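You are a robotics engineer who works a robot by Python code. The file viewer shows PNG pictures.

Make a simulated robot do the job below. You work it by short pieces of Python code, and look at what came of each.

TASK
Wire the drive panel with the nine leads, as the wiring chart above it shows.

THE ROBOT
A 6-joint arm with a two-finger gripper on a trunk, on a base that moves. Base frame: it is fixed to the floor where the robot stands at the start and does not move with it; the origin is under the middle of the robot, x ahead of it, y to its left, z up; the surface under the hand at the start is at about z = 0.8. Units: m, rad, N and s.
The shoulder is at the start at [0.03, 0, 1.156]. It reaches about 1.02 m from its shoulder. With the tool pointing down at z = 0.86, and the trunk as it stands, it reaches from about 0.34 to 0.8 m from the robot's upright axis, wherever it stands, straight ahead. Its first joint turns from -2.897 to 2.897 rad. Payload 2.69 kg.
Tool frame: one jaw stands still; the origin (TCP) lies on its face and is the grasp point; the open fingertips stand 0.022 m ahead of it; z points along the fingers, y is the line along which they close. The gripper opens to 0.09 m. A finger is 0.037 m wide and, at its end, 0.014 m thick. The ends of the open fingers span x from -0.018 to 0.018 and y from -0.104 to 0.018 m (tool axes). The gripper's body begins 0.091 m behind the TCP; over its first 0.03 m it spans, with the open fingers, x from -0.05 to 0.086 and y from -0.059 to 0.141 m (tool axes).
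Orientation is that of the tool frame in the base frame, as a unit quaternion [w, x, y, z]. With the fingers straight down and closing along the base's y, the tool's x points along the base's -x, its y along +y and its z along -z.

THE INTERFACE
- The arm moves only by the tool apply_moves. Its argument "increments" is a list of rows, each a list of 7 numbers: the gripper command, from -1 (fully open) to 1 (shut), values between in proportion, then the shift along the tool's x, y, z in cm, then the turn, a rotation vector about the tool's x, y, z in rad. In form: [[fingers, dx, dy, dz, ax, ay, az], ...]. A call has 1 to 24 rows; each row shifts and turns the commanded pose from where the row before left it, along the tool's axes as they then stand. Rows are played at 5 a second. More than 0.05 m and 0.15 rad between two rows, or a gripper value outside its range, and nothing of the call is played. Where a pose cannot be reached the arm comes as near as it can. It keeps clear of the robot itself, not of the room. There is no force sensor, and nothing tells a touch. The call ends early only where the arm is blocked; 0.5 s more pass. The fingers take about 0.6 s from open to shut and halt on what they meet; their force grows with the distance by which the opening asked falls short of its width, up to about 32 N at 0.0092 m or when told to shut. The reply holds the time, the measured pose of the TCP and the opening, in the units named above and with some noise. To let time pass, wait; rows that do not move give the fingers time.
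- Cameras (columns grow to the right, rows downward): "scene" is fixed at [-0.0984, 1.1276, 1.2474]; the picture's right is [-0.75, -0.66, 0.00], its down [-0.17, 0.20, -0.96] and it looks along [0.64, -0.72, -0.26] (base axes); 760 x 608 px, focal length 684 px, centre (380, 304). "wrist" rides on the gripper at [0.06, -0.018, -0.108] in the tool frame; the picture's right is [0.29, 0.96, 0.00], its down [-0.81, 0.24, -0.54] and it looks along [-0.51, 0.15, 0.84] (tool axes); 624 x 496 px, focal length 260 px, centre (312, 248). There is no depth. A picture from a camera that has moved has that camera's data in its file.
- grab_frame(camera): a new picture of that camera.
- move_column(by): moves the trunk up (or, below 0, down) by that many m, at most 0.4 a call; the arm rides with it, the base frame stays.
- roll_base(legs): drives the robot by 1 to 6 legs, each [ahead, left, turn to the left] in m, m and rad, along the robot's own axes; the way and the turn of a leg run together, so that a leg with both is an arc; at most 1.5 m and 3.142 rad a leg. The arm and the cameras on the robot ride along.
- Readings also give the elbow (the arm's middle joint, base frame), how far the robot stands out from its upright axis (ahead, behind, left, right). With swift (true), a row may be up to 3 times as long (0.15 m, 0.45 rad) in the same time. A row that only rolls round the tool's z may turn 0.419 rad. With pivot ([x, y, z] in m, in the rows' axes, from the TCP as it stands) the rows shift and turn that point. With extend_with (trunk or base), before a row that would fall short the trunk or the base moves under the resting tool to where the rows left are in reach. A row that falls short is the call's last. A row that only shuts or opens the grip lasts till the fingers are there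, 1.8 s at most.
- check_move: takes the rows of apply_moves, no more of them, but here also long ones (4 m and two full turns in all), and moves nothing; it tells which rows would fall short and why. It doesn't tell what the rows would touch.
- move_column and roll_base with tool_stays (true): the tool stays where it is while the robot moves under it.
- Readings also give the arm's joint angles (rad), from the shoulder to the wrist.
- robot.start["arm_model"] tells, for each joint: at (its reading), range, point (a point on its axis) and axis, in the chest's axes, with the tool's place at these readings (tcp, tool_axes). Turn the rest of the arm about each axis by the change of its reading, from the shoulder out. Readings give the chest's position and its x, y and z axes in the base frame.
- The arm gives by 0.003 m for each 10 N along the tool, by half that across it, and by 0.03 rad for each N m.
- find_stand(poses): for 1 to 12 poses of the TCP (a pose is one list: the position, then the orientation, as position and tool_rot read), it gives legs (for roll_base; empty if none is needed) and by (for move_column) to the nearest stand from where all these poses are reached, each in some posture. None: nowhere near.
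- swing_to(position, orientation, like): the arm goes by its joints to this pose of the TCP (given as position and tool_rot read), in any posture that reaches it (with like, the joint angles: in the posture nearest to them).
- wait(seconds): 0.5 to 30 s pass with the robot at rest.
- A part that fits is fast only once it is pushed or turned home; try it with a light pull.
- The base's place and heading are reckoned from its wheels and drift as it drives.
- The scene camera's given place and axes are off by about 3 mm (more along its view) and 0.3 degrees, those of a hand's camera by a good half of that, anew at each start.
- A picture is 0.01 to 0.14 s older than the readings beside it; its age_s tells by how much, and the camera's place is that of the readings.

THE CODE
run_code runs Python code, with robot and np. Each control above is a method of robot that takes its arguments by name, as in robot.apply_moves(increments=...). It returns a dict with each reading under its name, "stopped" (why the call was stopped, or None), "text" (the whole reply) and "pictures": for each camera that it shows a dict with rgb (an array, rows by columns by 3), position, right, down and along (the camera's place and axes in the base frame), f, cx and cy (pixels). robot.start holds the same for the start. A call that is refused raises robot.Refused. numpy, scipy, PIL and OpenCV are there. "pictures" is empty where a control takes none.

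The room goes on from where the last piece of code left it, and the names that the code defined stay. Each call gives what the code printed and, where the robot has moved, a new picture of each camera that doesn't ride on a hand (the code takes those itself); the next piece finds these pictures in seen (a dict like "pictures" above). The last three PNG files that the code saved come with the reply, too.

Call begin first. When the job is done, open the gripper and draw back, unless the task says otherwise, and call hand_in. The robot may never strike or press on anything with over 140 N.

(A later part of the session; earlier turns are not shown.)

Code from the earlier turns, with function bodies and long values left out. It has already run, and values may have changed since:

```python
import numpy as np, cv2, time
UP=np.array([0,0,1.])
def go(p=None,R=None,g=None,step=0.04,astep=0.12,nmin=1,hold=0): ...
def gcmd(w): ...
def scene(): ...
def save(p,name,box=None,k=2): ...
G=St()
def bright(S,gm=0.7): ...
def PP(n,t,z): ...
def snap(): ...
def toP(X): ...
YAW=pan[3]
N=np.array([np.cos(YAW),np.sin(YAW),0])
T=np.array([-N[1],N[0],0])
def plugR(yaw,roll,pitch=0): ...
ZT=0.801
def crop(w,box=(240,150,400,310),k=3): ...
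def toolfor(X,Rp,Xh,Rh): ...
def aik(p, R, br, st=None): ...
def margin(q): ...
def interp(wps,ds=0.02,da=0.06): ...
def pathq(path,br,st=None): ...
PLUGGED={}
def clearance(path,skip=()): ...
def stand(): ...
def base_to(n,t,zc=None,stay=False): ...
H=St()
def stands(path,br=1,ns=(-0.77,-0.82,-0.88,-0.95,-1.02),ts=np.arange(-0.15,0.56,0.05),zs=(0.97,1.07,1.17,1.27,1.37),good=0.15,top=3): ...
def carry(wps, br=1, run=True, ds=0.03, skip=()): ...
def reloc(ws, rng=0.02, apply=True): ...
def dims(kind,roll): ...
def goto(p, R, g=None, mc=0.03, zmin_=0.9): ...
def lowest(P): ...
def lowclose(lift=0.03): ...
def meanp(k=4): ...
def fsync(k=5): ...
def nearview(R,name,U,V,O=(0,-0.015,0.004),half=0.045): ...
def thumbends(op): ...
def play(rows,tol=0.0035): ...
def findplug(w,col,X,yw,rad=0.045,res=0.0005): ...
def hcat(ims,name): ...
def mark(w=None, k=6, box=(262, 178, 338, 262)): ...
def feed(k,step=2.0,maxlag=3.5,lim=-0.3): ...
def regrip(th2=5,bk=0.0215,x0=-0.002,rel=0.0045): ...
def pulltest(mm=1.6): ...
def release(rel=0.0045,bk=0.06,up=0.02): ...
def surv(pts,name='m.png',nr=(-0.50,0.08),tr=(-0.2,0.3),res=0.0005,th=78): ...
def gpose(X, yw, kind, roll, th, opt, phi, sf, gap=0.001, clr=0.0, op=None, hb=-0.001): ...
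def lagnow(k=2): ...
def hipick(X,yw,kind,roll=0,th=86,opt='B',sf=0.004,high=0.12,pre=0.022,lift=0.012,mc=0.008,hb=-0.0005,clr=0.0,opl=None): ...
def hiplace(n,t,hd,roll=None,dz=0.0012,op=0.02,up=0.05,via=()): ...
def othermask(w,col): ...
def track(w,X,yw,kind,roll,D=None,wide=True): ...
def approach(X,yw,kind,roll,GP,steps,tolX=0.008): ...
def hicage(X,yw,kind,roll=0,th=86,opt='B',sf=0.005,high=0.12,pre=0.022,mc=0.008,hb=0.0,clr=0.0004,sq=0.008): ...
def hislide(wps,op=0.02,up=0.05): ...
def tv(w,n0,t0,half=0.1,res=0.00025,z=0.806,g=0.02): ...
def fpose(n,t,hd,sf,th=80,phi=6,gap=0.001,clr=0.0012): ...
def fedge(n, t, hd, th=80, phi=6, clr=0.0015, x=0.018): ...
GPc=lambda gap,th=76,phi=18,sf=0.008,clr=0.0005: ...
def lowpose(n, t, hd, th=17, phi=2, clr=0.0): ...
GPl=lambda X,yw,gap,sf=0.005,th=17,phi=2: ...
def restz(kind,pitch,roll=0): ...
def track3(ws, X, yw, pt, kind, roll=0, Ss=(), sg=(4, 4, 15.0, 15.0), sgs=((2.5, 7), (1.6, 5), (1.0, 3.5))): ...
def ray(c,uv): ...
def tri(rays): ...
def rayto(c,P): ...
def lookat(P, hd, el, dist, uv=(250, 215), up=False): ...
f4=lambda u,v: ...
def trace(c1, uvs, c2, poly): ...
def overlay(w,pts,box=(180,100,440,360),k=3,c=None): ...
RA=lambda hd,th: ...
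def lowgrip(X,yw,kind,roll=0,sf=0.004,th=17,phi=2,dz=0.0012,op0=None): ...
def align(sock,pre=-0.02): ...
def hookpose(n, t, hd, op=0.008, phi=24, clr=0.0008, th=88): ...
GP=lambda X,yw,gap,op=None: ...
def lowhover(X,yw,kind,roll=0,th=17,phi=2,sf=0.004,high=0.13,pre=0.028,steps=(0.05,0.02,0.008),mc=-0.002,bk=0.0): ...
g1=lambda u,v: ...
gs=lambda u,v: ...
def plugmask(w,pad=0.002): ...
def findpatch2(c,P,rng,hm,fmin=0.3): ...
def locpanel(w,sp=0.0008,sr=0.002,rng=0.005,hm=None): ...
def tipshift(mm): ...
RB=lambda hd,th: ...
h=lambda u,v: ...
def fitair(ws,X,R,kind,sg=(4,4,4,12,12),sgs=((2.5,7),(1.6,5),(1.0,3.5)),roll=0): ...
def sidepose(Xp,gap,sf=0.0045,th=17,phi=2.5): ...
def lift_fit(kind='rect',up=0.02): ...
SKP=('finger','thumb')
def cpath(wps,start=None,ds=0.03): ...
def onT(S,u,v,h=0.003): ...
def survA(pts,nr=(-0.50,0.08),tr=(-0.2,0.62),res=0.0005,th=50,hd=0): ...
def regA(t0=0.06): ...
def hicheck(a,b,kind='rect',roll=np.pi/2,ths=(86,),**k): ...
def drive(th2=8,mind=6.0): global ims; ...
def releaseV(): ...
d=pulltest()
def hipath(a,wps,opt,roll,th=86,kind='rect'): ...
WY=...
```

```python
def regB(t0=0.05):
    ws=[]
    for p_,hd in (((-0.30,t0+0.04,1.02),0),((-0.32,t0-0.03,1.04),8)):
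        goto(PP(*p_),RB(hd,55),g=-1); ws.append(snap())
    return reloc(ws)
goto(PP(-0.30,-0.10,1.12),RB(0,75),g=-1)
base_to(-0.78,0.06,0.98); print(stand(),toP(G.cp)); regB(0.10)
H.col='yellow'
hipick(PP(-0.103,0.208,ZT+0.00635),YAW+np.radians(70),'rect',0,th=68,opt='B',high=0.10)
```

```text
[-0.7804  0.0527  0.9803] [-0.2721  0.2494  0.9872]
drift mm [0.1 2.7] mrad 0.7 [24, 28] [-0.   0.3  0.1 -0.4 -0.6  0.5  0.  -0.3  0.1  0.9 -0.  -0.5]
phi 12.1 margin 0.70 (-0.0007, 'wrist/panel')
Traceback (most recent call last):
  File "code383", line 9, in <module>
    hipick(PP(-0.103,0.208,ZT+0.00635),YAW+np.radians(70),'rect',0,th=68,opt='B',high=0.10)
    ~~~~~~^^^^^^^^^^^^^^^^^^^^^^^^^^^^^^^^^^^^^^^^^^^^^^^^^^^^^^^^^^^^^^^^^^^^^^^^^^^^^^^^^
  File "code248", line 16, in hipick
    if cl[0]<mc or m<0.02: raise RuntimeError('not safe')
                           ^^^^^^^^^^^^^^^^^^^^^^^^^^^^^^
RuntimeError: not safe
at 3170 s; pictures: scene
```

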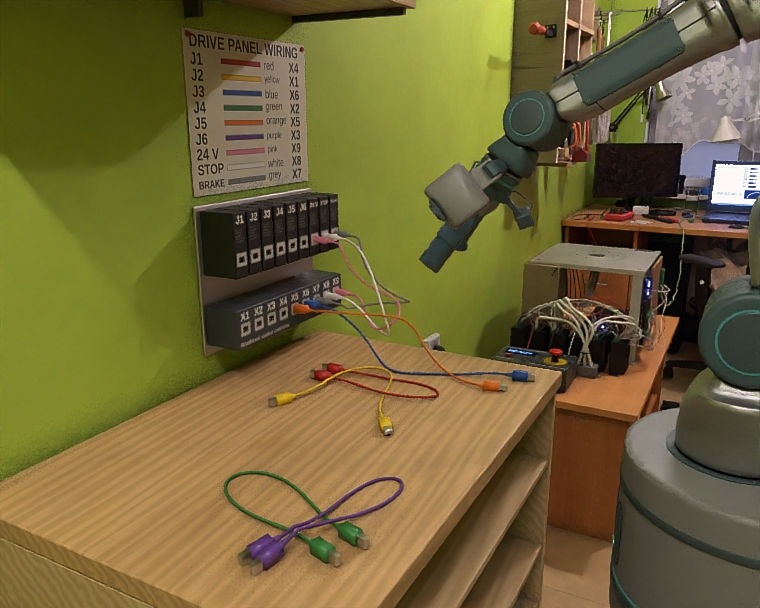

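```python
for th in (62,58,54):
    P=hipath((-0.103,0.208,70),WY,'B',0,th); p,R,ph=gpose(PP(-0.103,0.208,ZT+0.00635),YAW+np.radians(70),'rect',0,th,'B',None,0.004,0.001,0.0,0.009,-0.0005)
    print(th,clearance(P[:8],SKP),clearance([(p,R)],SKP),clearance(P[8:],SKP),round(pathq(P,1)[0],2))
hipick(PP(-0.103,0.208,ZT+0.00635),YAW+np.radians(70),'rect',0,th=60,opt='B',high=0.10)
```

```text
62 (0.0391, 'wrist/panel') (0.015, 'wrist/panel') (0.0602, 'block/wall') 0.17
58 (0.0457, 'body/panel') (0.0266, 'wrist/panel') (0.0546, 'cam/table') 0.07
54 (0.0443, 'cam/table') (0.0383, 'cam/table') (0.0469, 'cam/table') -0.02
phi 10.8 margin 0.81 (0.0207, 'wrist/panel')
0.05 [-0.1043  0.2061  0.8074] 68.7 0.35
0.022 [-0.1038  0.2049  0.8074] 68.7 0.32
at [ 1. -0.  0.] [1.4 0.2 1.5] phi 16.0 openings [0.0162, 0.0131, 0.0116, 0.0116]
at 3183 s; pictures: scene, f.png, w.png
```

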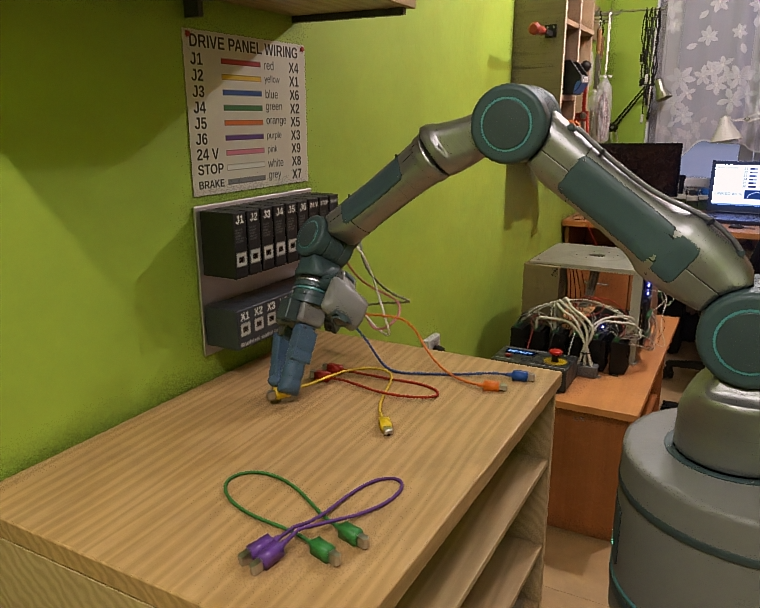

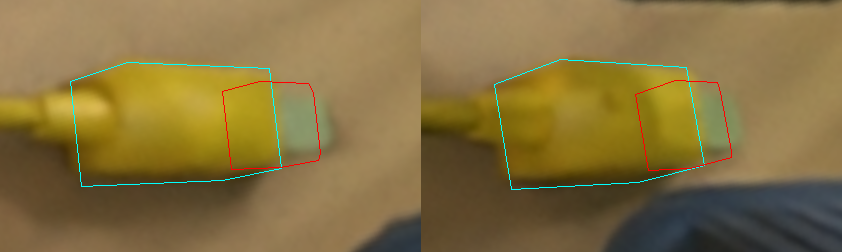

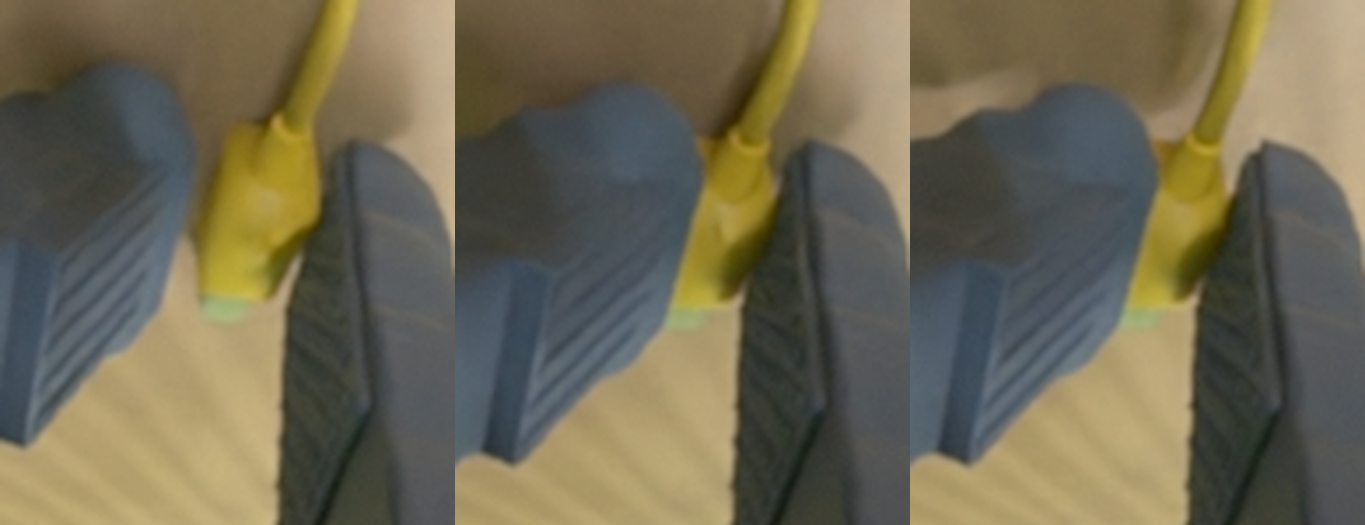

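```python
def cp_(wps,ds=0.012,**k): return carry([(n,t,z,hd,np.degrees(H.roll),pt) for n,t,z,hd,pt in wps],skip=SKP,ds=ds,**k)
cp_([(-0.14,0.19,0.87,60,-5),(-0.20,0.15,0.95,-25,-12),(-0.23,0.07,1.06,-40,10)]); S1=scene()
cp_([(-0.24,0.0,1.13,-45,25)],ds=0.008); S2=scene()
hcat([crop(S_,(250,180,550,460),3) for S_ in (S1,S2)],'s.png'); print(G.open)
```

```text
margin 0.42 (0.0432, 'body/panel')
margin 0.39 (0.1285, 'block/shelf')
0.0116
at 3195 s; pictures: scene, s.png
```

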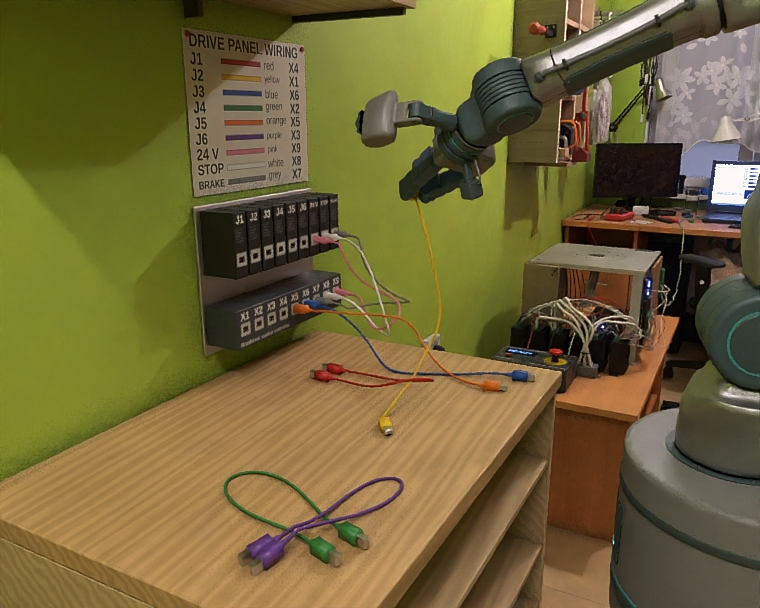

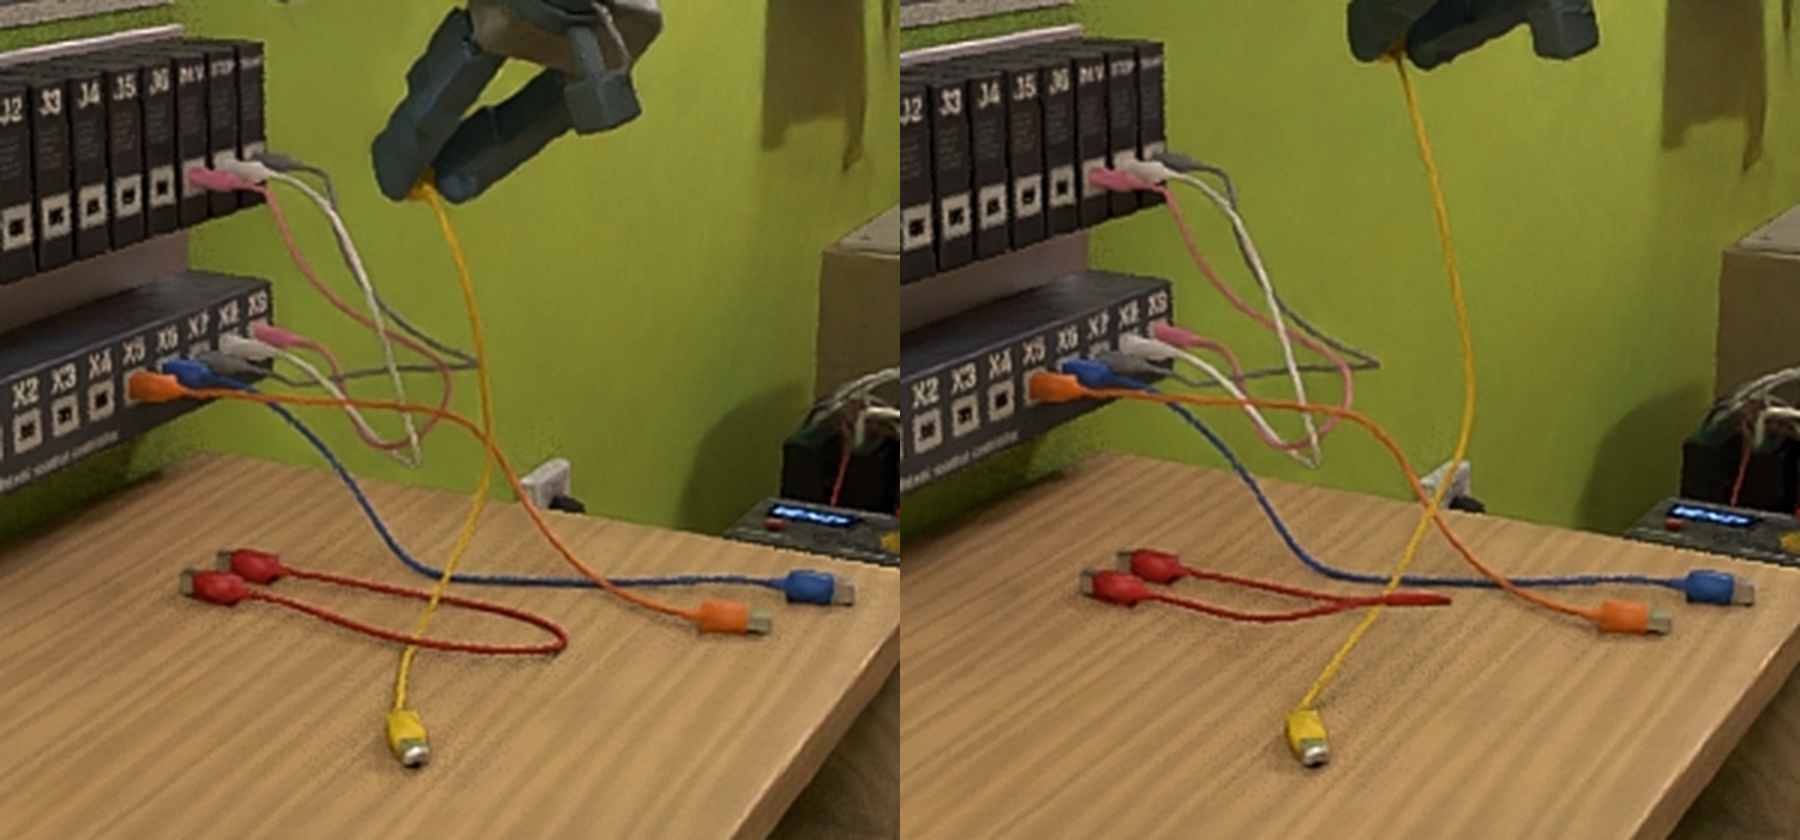

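```python
cp_([(-0.245,-0.04,1.17,-50,30)],ds=0.007); S1=scene()
cp_([(-0.25,-0.02,1.225,-50,35)],ds=0.007); S2=scene()
hcat([crop(S_,(250,180,550,460),3) for S_ in (S1,S2)],'s.png'); print(G.open)
```

```text
margin 0.39 (0.1001, 'block/shelf')
margin 0.42 (0.0671, 'block/shelf')
0.0116
at 3200 s; pictures: scene, s.png
```

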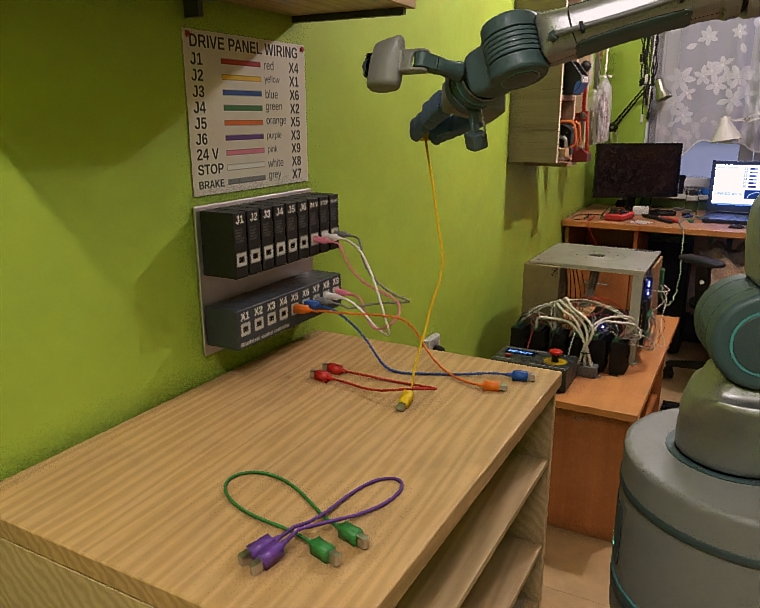

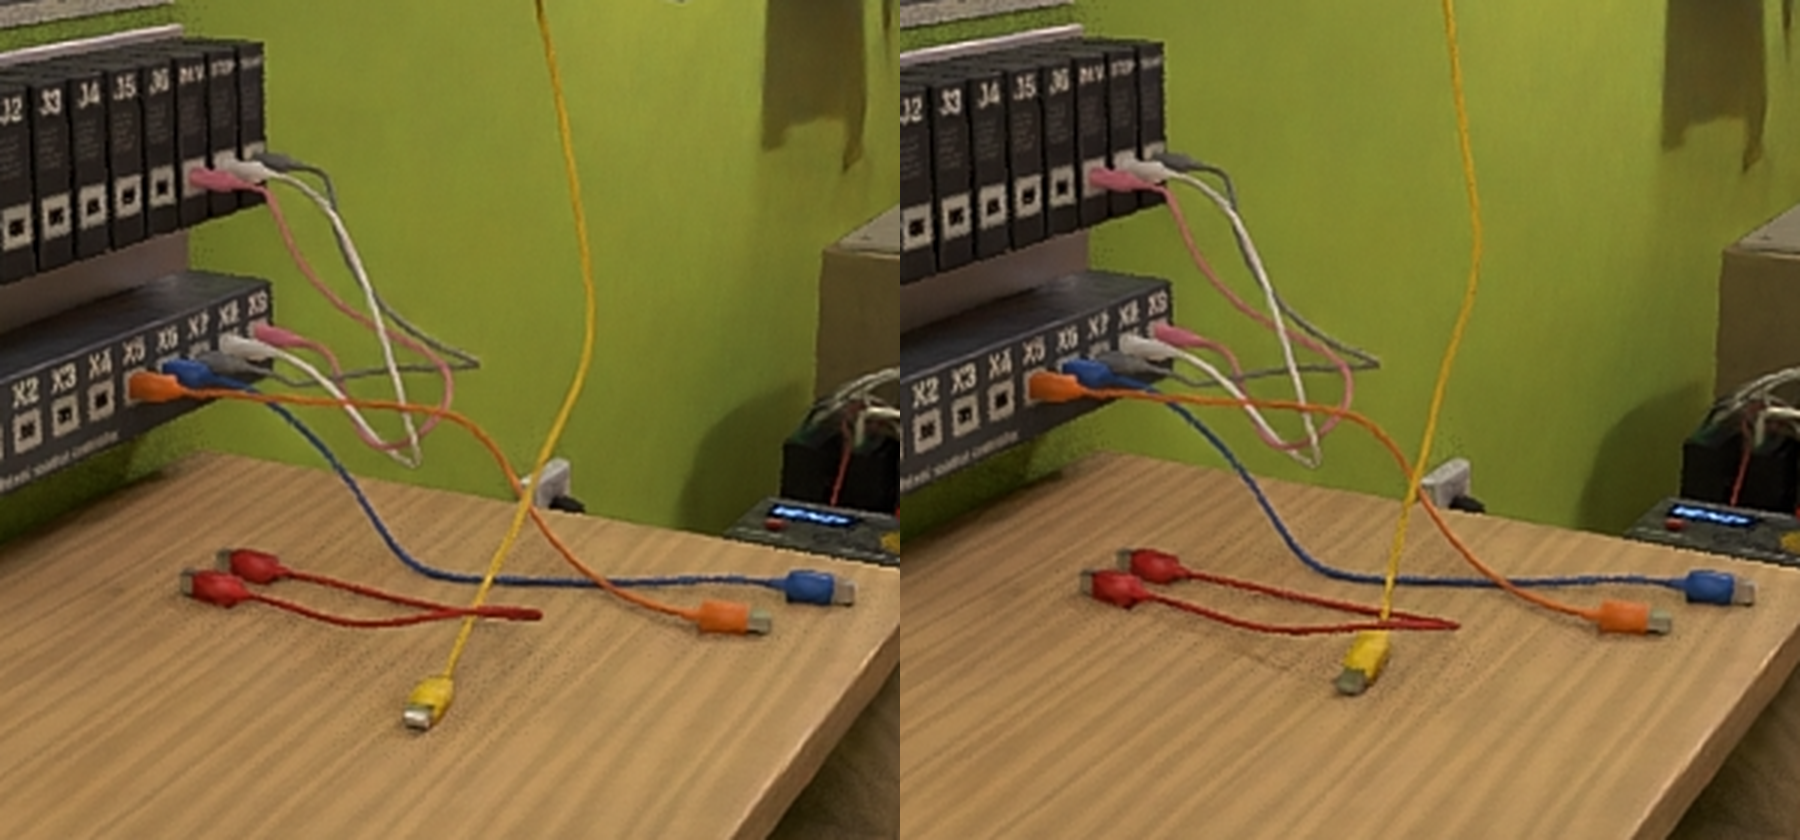

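```python
cp_([(-0.255,-0.07,1.228,-50,35)],ds=0.005); S1=scene()
cp_([(-0.26,-0.09,1.235,-50,35)],ds=0.005); S2=scene()
hcat([crop(S_,(300,280,540,450),3.8) for S_ in (S1,S2)],'s.png'); print(G.open)
```

```text
margin 0.47 (0.0671, 'block/shelf')
margin 0.47 (0.0668, 'block/shelf')
0.0116
at 3206 s; pictures: scene, s.png
```

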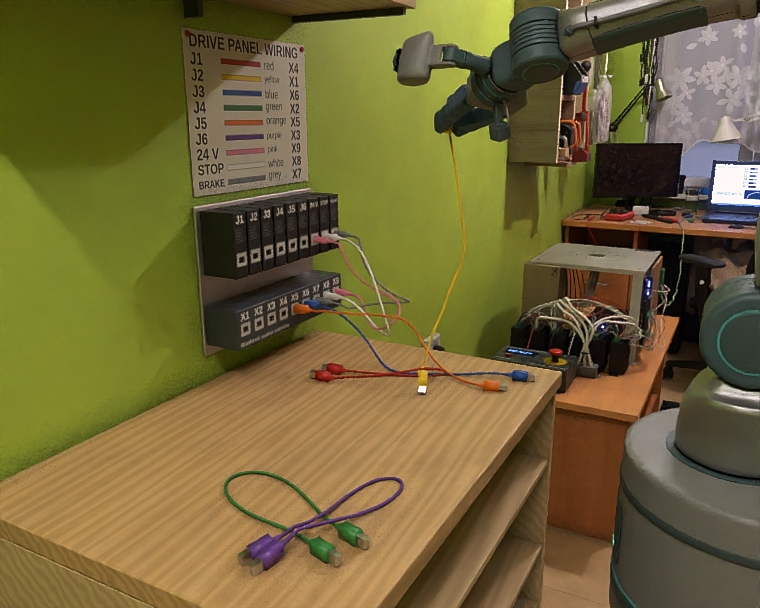

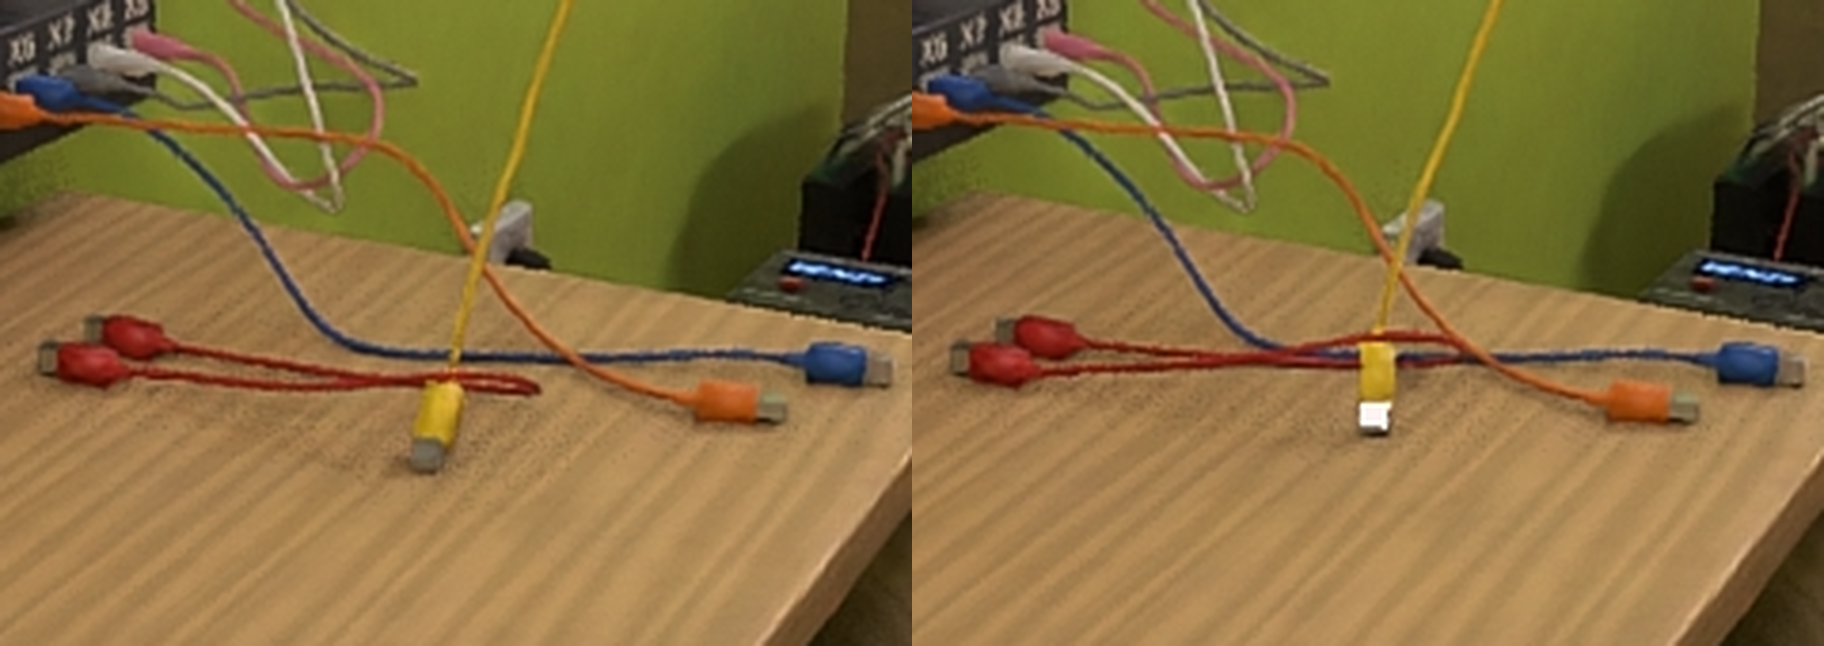

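```python
print(onT(S2,422,394))
cp_([(-0.27,0.0,1.255,-50,35),(-0.275,0.075,1.262,-50,35)],ds=0.007); S1=scene()
cp_([(-0.275,0.15,1.255,-45,35),(-0.275,0.21,1.24,-45,35)],ds=0.007); S2=scene()
hcat([crop(S_,(300,280,540,450),3.8) for S_ in (S1,S2)],'s.png'); print(G.open)
```

```text
[-0.2932  0.0616  0.804 ]
margin 0.47 (0.0648, 'block/shelf')
margin 0.61 (0.0678, 'block/shelf')
0.0116
at 3217 s; pictures: scene, s.png
```

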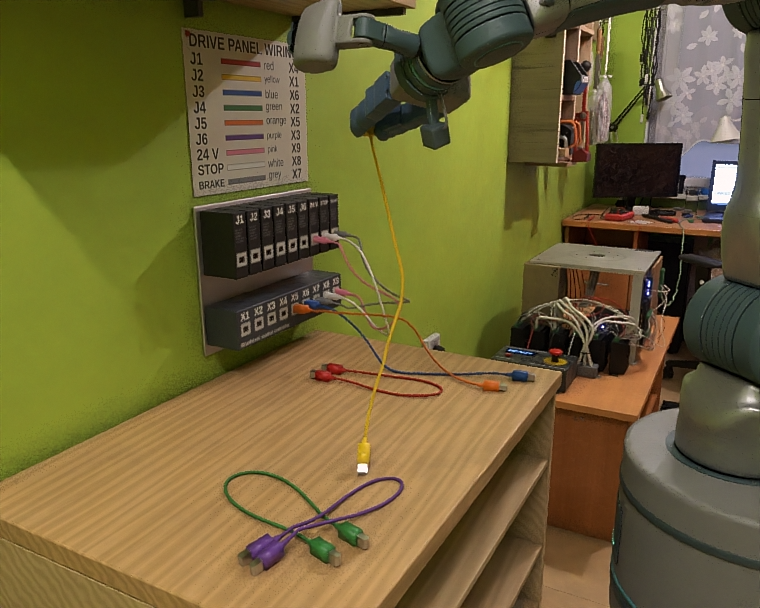

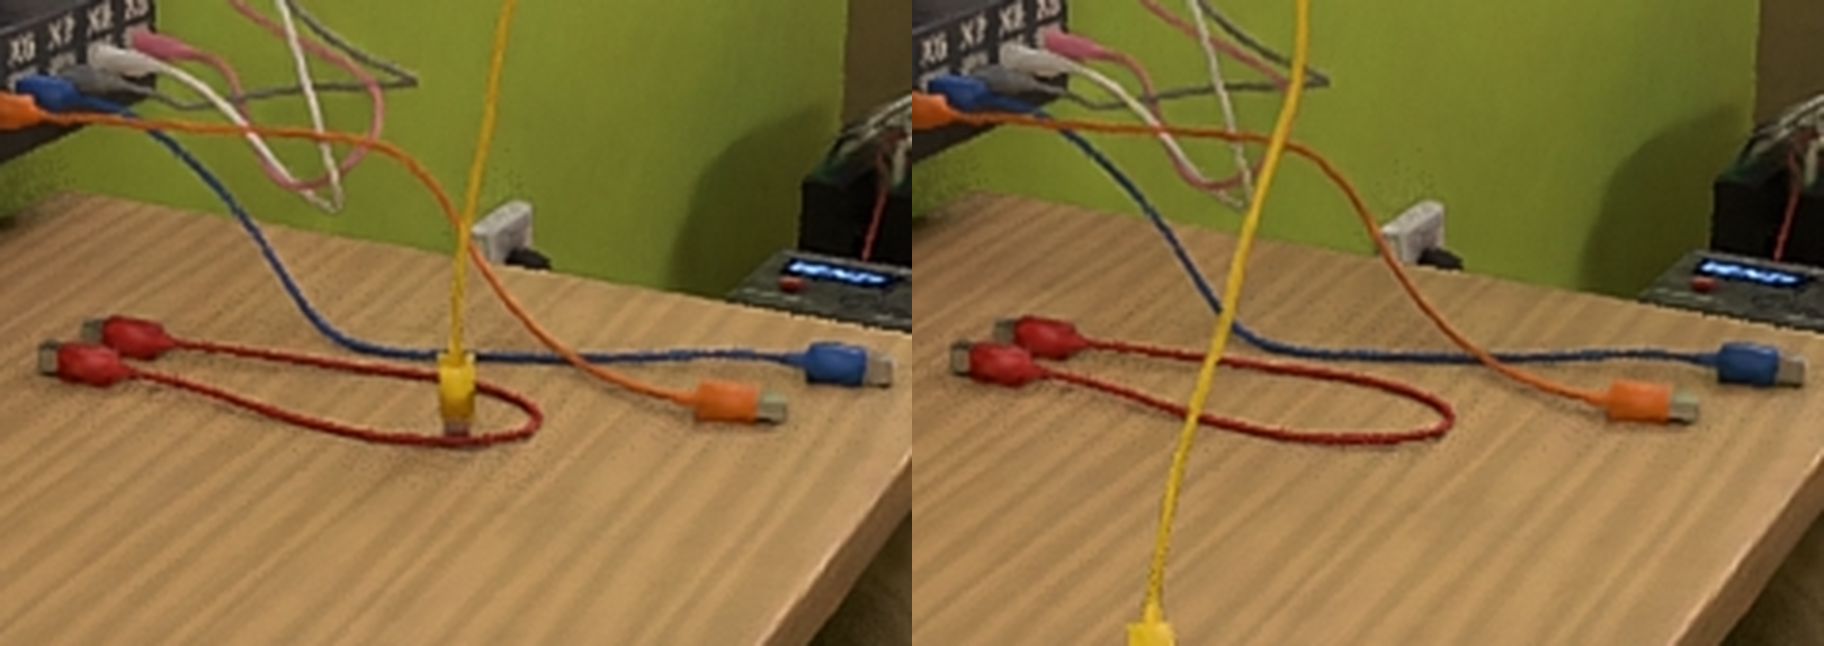

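```python
cp_([(-0.29,0.27,1.255,-35,40),(-0.29,0.29,1.31,-25,50)],ds=0.007)
W2=[(-0.22,0.50,1.30,-15,55),(-0.13,0.52,1.275,-15,58),(-0.125,0.52,1.25,-15,58),(-0.10,0.45,1.21,-20,50),(-0.07,0.36,1.08,-30,30),(-0.06,0.28,0.92,-40,10),(-0.06,0.24,0.83,-45,0)]
P=cp_(W2,ds=0.03,run=False); print([round(float(margin(aik(p,R,1))),2) for p,R in P[::3]])
```

```text
margin 0.64 (0.1101, 'block/shelf')
margin 0.46 (0.0555, 'block/wall')
[0.63, 0.77, 0.92, 0.94, 0.87, 0.84, 0.8, 0.76, 0.69, 0.6, 0.52]
at 3223 s; pictures: scene
```

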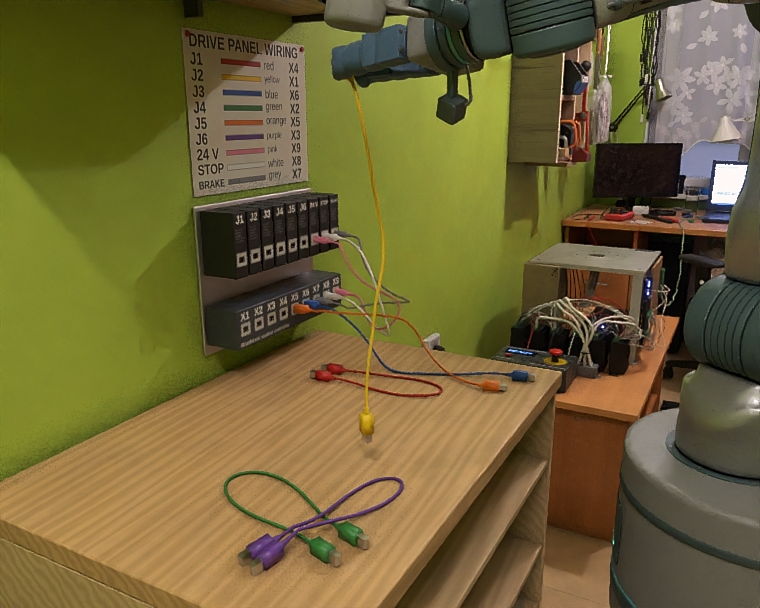

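```python
W2=[(-0.22,0.50,1.30,-15,58),(-0.10,0.52,1.275,-15,62)]
P=cp_(W2,ds=0.03,run=False)
if clearance(P,SKP)[0]>0.03:
    cp_(W2,ds=0.008); robot.wait(seconds=2.0); S1=scene()
    cp_([(-0.10,0.52,1.252,-15,62),(-0.09,0.45,1.235,-20,55),(-0.08,0.37,1.16,-30,40)],ds=0.008); S2=scene()
    hcat([crop(S_,(0,250,380,600),2.4) for S_ in (S1,S2)],'s.png'); print(G.open)
```

```text
margin 0.63 (0.2015, 'body/shelf')
margin 0.63 (0.2014, 'body/shelf')
margin 0.85 (0.1774, 'body/shelf')
0.011
at 3242 s; pictures: scene, s.png
```

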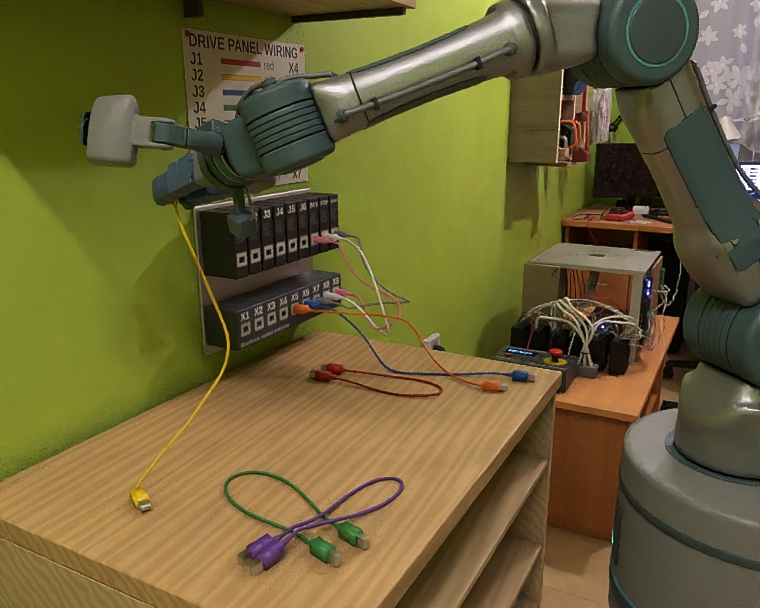

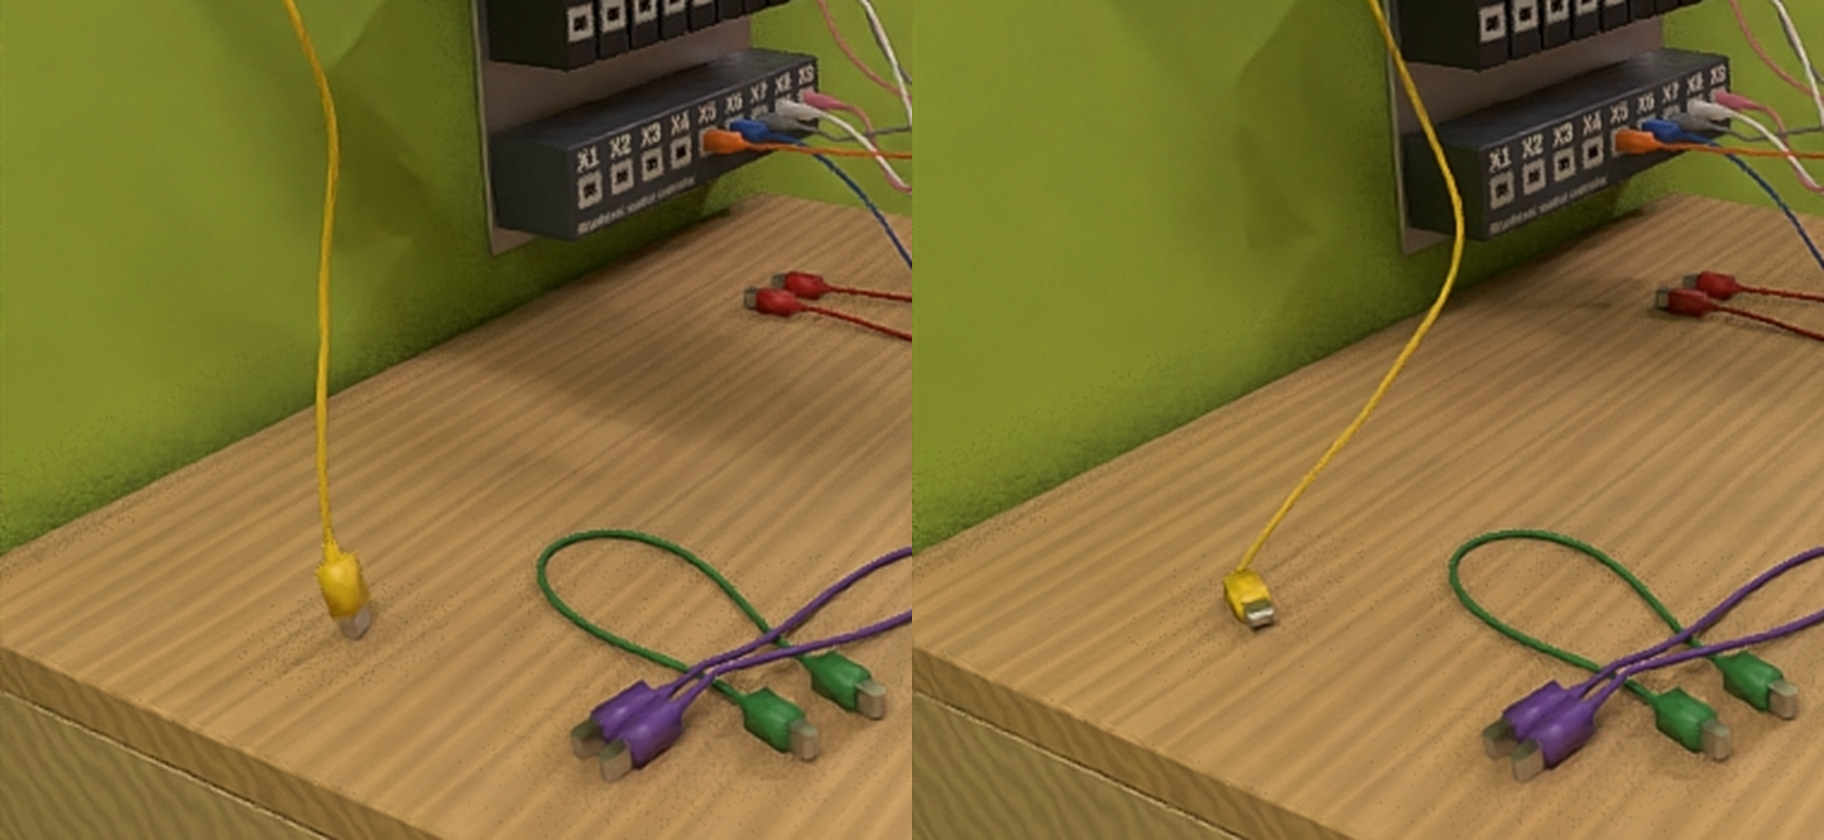

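```python
cp_([(-0.06,0.30,1.04,-35,25),(-0.055,0.24,0.90,-45,5)],ds=0.012)
save(bright(snap(),0.8),'w.png',(200,120,420,330),3)
try: XY,yY=hiplace(-0.055,0.225,-45,dz=0.0022)
except Exception as e: print(e)
```

```text
margin 0.57 (0.0599, 'block/wall')
margin 0.43 (0.0505, 'block/wall')
placed [-0.0542  0.2241  0.8074] -43.7 0.35
at 3255 s; pictures: scene, w.png, s.png
```

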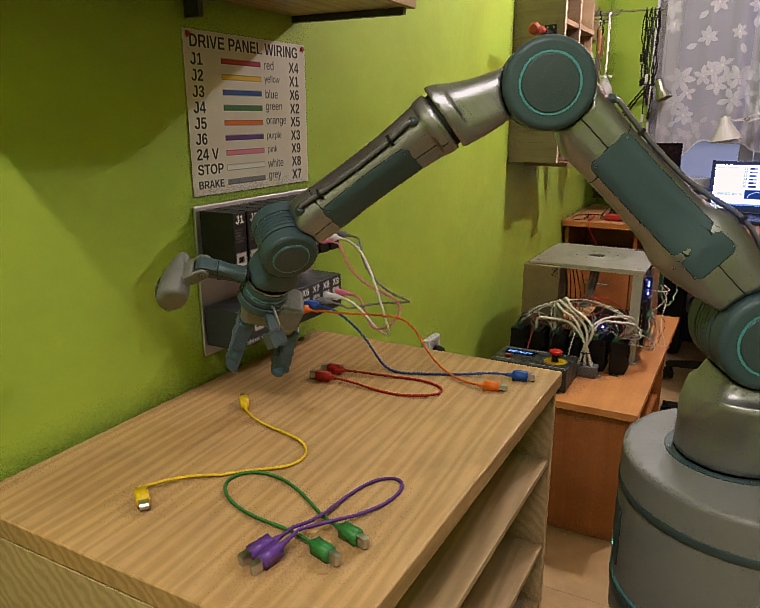

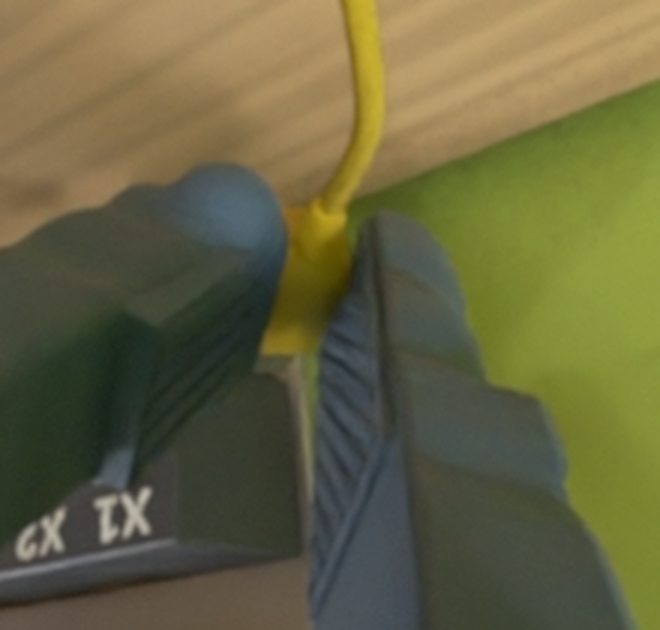

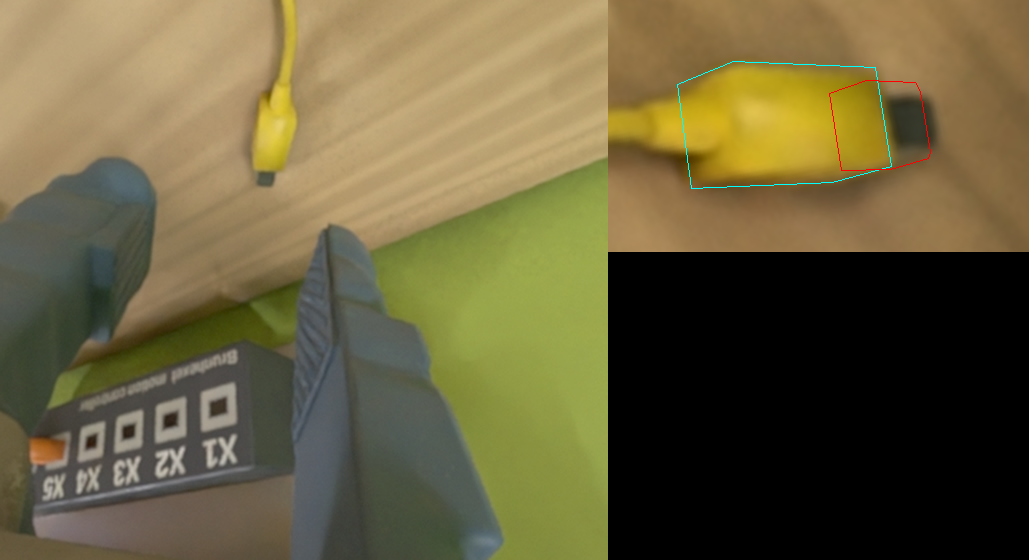

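```python
go(G.cp+UP*0.10-N*0.08,step=0.03)
goto(PP(-0.28,0.30,1.12),RB(-30,70),g=-1)
base_to(-0.80,-0.28,1.08); print(stand(),toP(G.cp))
goto(PP(-0.25,0.10,1.12),RA(0,30),g=-1); regA()
H.col='red'
goto(PP(-0.15,0.08,0.97),RA(0,40),g=gcmd(0.05)); w=snap()
X0_,y0_=findplug(w,'red',PP(-0.096,0.077,ZT+0.00725),YAW,rad=0.02); X0_,y0_,im,rms=track(w,X0_,y0_,'rect',np.pi/2); print(toP(X0_),np.degrees(y0_-YAW),rms)
X_,y_=lowhover(X0_,y0_,'rect',np.pi/2,th=23,phi=2,sf=0.004,pre=0.026,high=0.09,bk=0.02)
```

```text
[-0.8017 -0.2779  1.0787] [-0.3022 -0.031   1.2191]
drift mm [ 1.  -1.4] mrad -0.3 [29, 36] [ 1.1  0.5 -0.4 -1.3  0.9 -0.1 -1.1 -0.5  0.9 -0.1  0.8  0.5]
[-0.0983  0.0787  0.8083] 1.543280740207961 0.33114583002256515
margin 0.54 (0.0124, 'block/table')
0.05 [-0.099   0.0792  0.8083] 1.1 0.26
0.02 [-0.0997  0.0808  0.8083] 1.0 0.17
0.008 [-0.1003  0.0803  0.8083] 0.6 0.25
at 3278 s; pictures: scene, f.png, w.png
```

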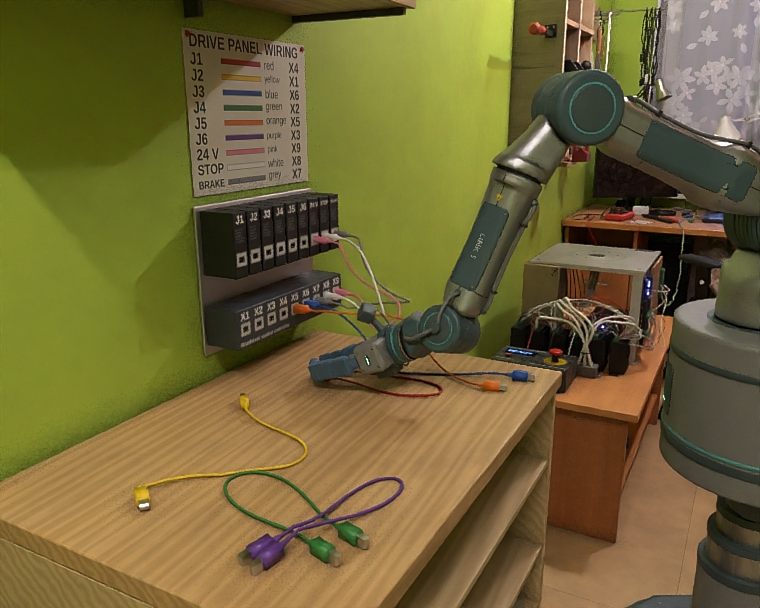

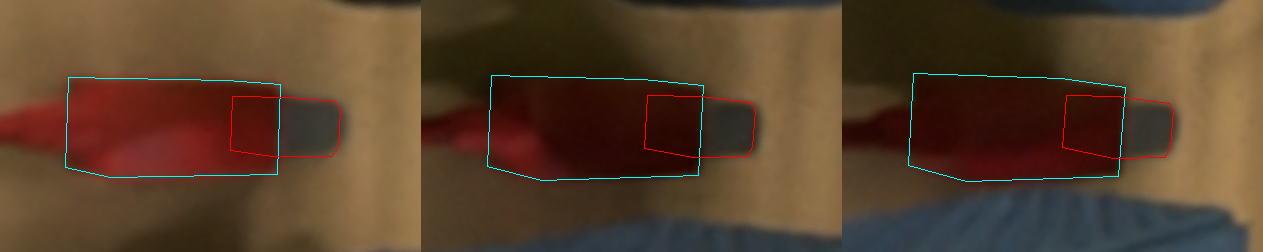

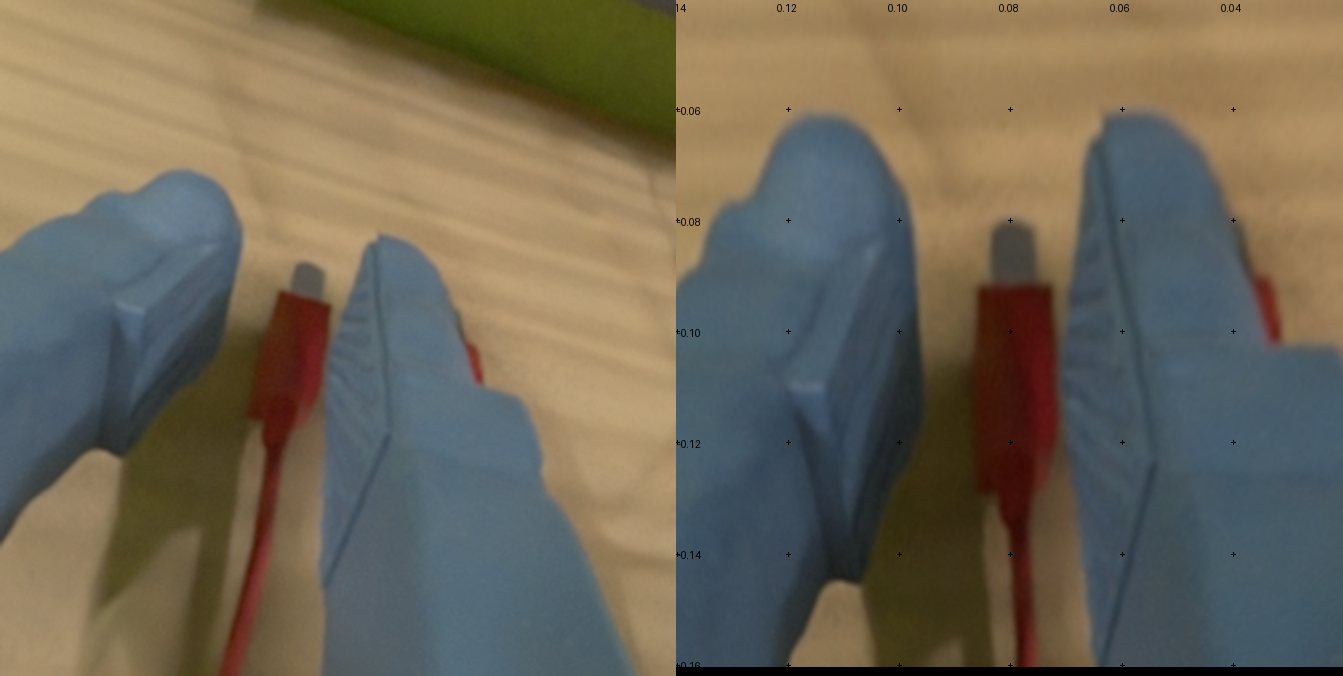

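```python
lowgrip(X_,y_,'rect',np.pi/2,sf=0.004,th=22,dz=0.0015)
lift_fit(); print((H.X0*1000).round(1))
```

```text
lag [-1.1  0.3  1.1] at [-0.8 -0.2 -1. ]
[0.0138, 0.0123, 0.0114]
open 0.0114 fit [ 1.16 -0.78  0.21 -1.88 -2.35 -0.26] [-4.5 -7.2 27.1]
[-4.7 -6.  25.9]
at 3287 s; pictures: scene, f.png, w.png
```

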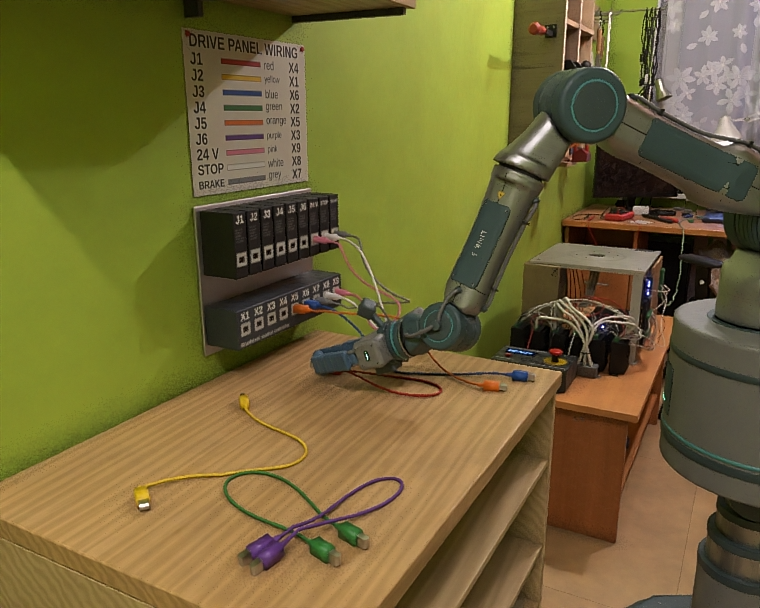

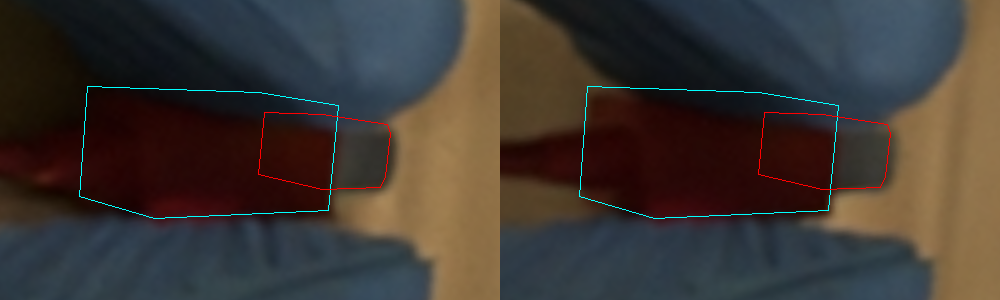

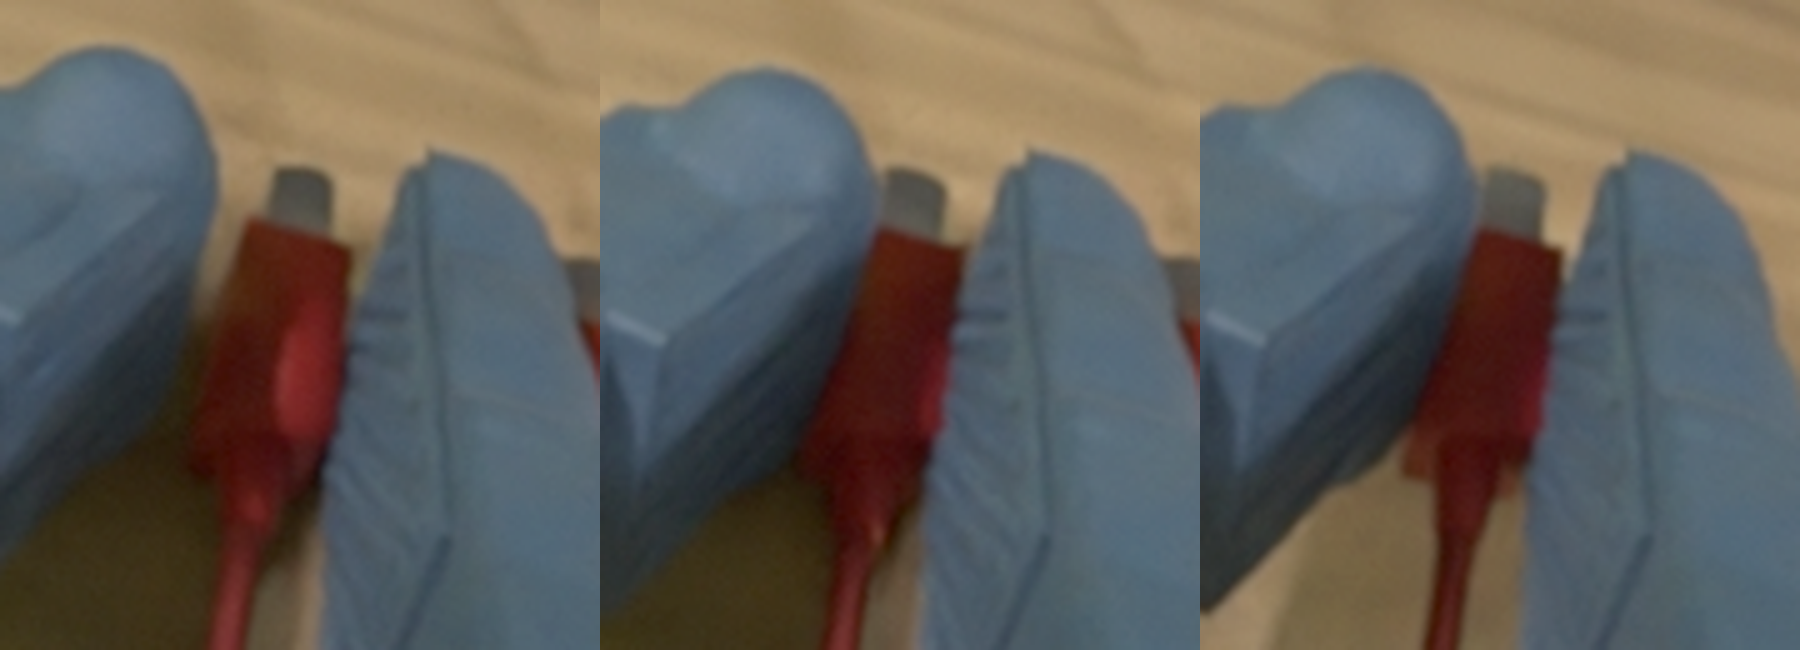

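```python
H.X=np.array([-4.3,-5.7,26.8])/1000; H.R=H.R0.copy()
carry([(-0.11,0.11,0.86,0,90,0),(-0.13,0.11,1.0,0,90,0),(-0.15,0.09,1.14,0,90,0)],skip=SKP+('block',),ds=0.014); S1=scene()
carry([(-0.17,0.08,1.22,0,90,0),(-0.22,0.08,1.275,0,90,0)],skip=SKP,ds=0.007)
carry([(-0.30,0.06,1.28,0,0,0),(-0.345,0.055,1.265,0,0,0)],skip=SKP,ds=0.006); robot.wait(seconds=2.5); S2=scene()
hcat([crop(S_,(300,120,600,440),3) for S_ in (S1,S2)],'s.png'); print(G.open)
```

```text
margin 0.58 (0.0433, 'body/table')
margin 0.62 (0.0739, 'cam/shelf')
margin 0.41 (0.1138, 'cam/shelf')
0.0114
at 3307 s; pictures: scene, s.png
```

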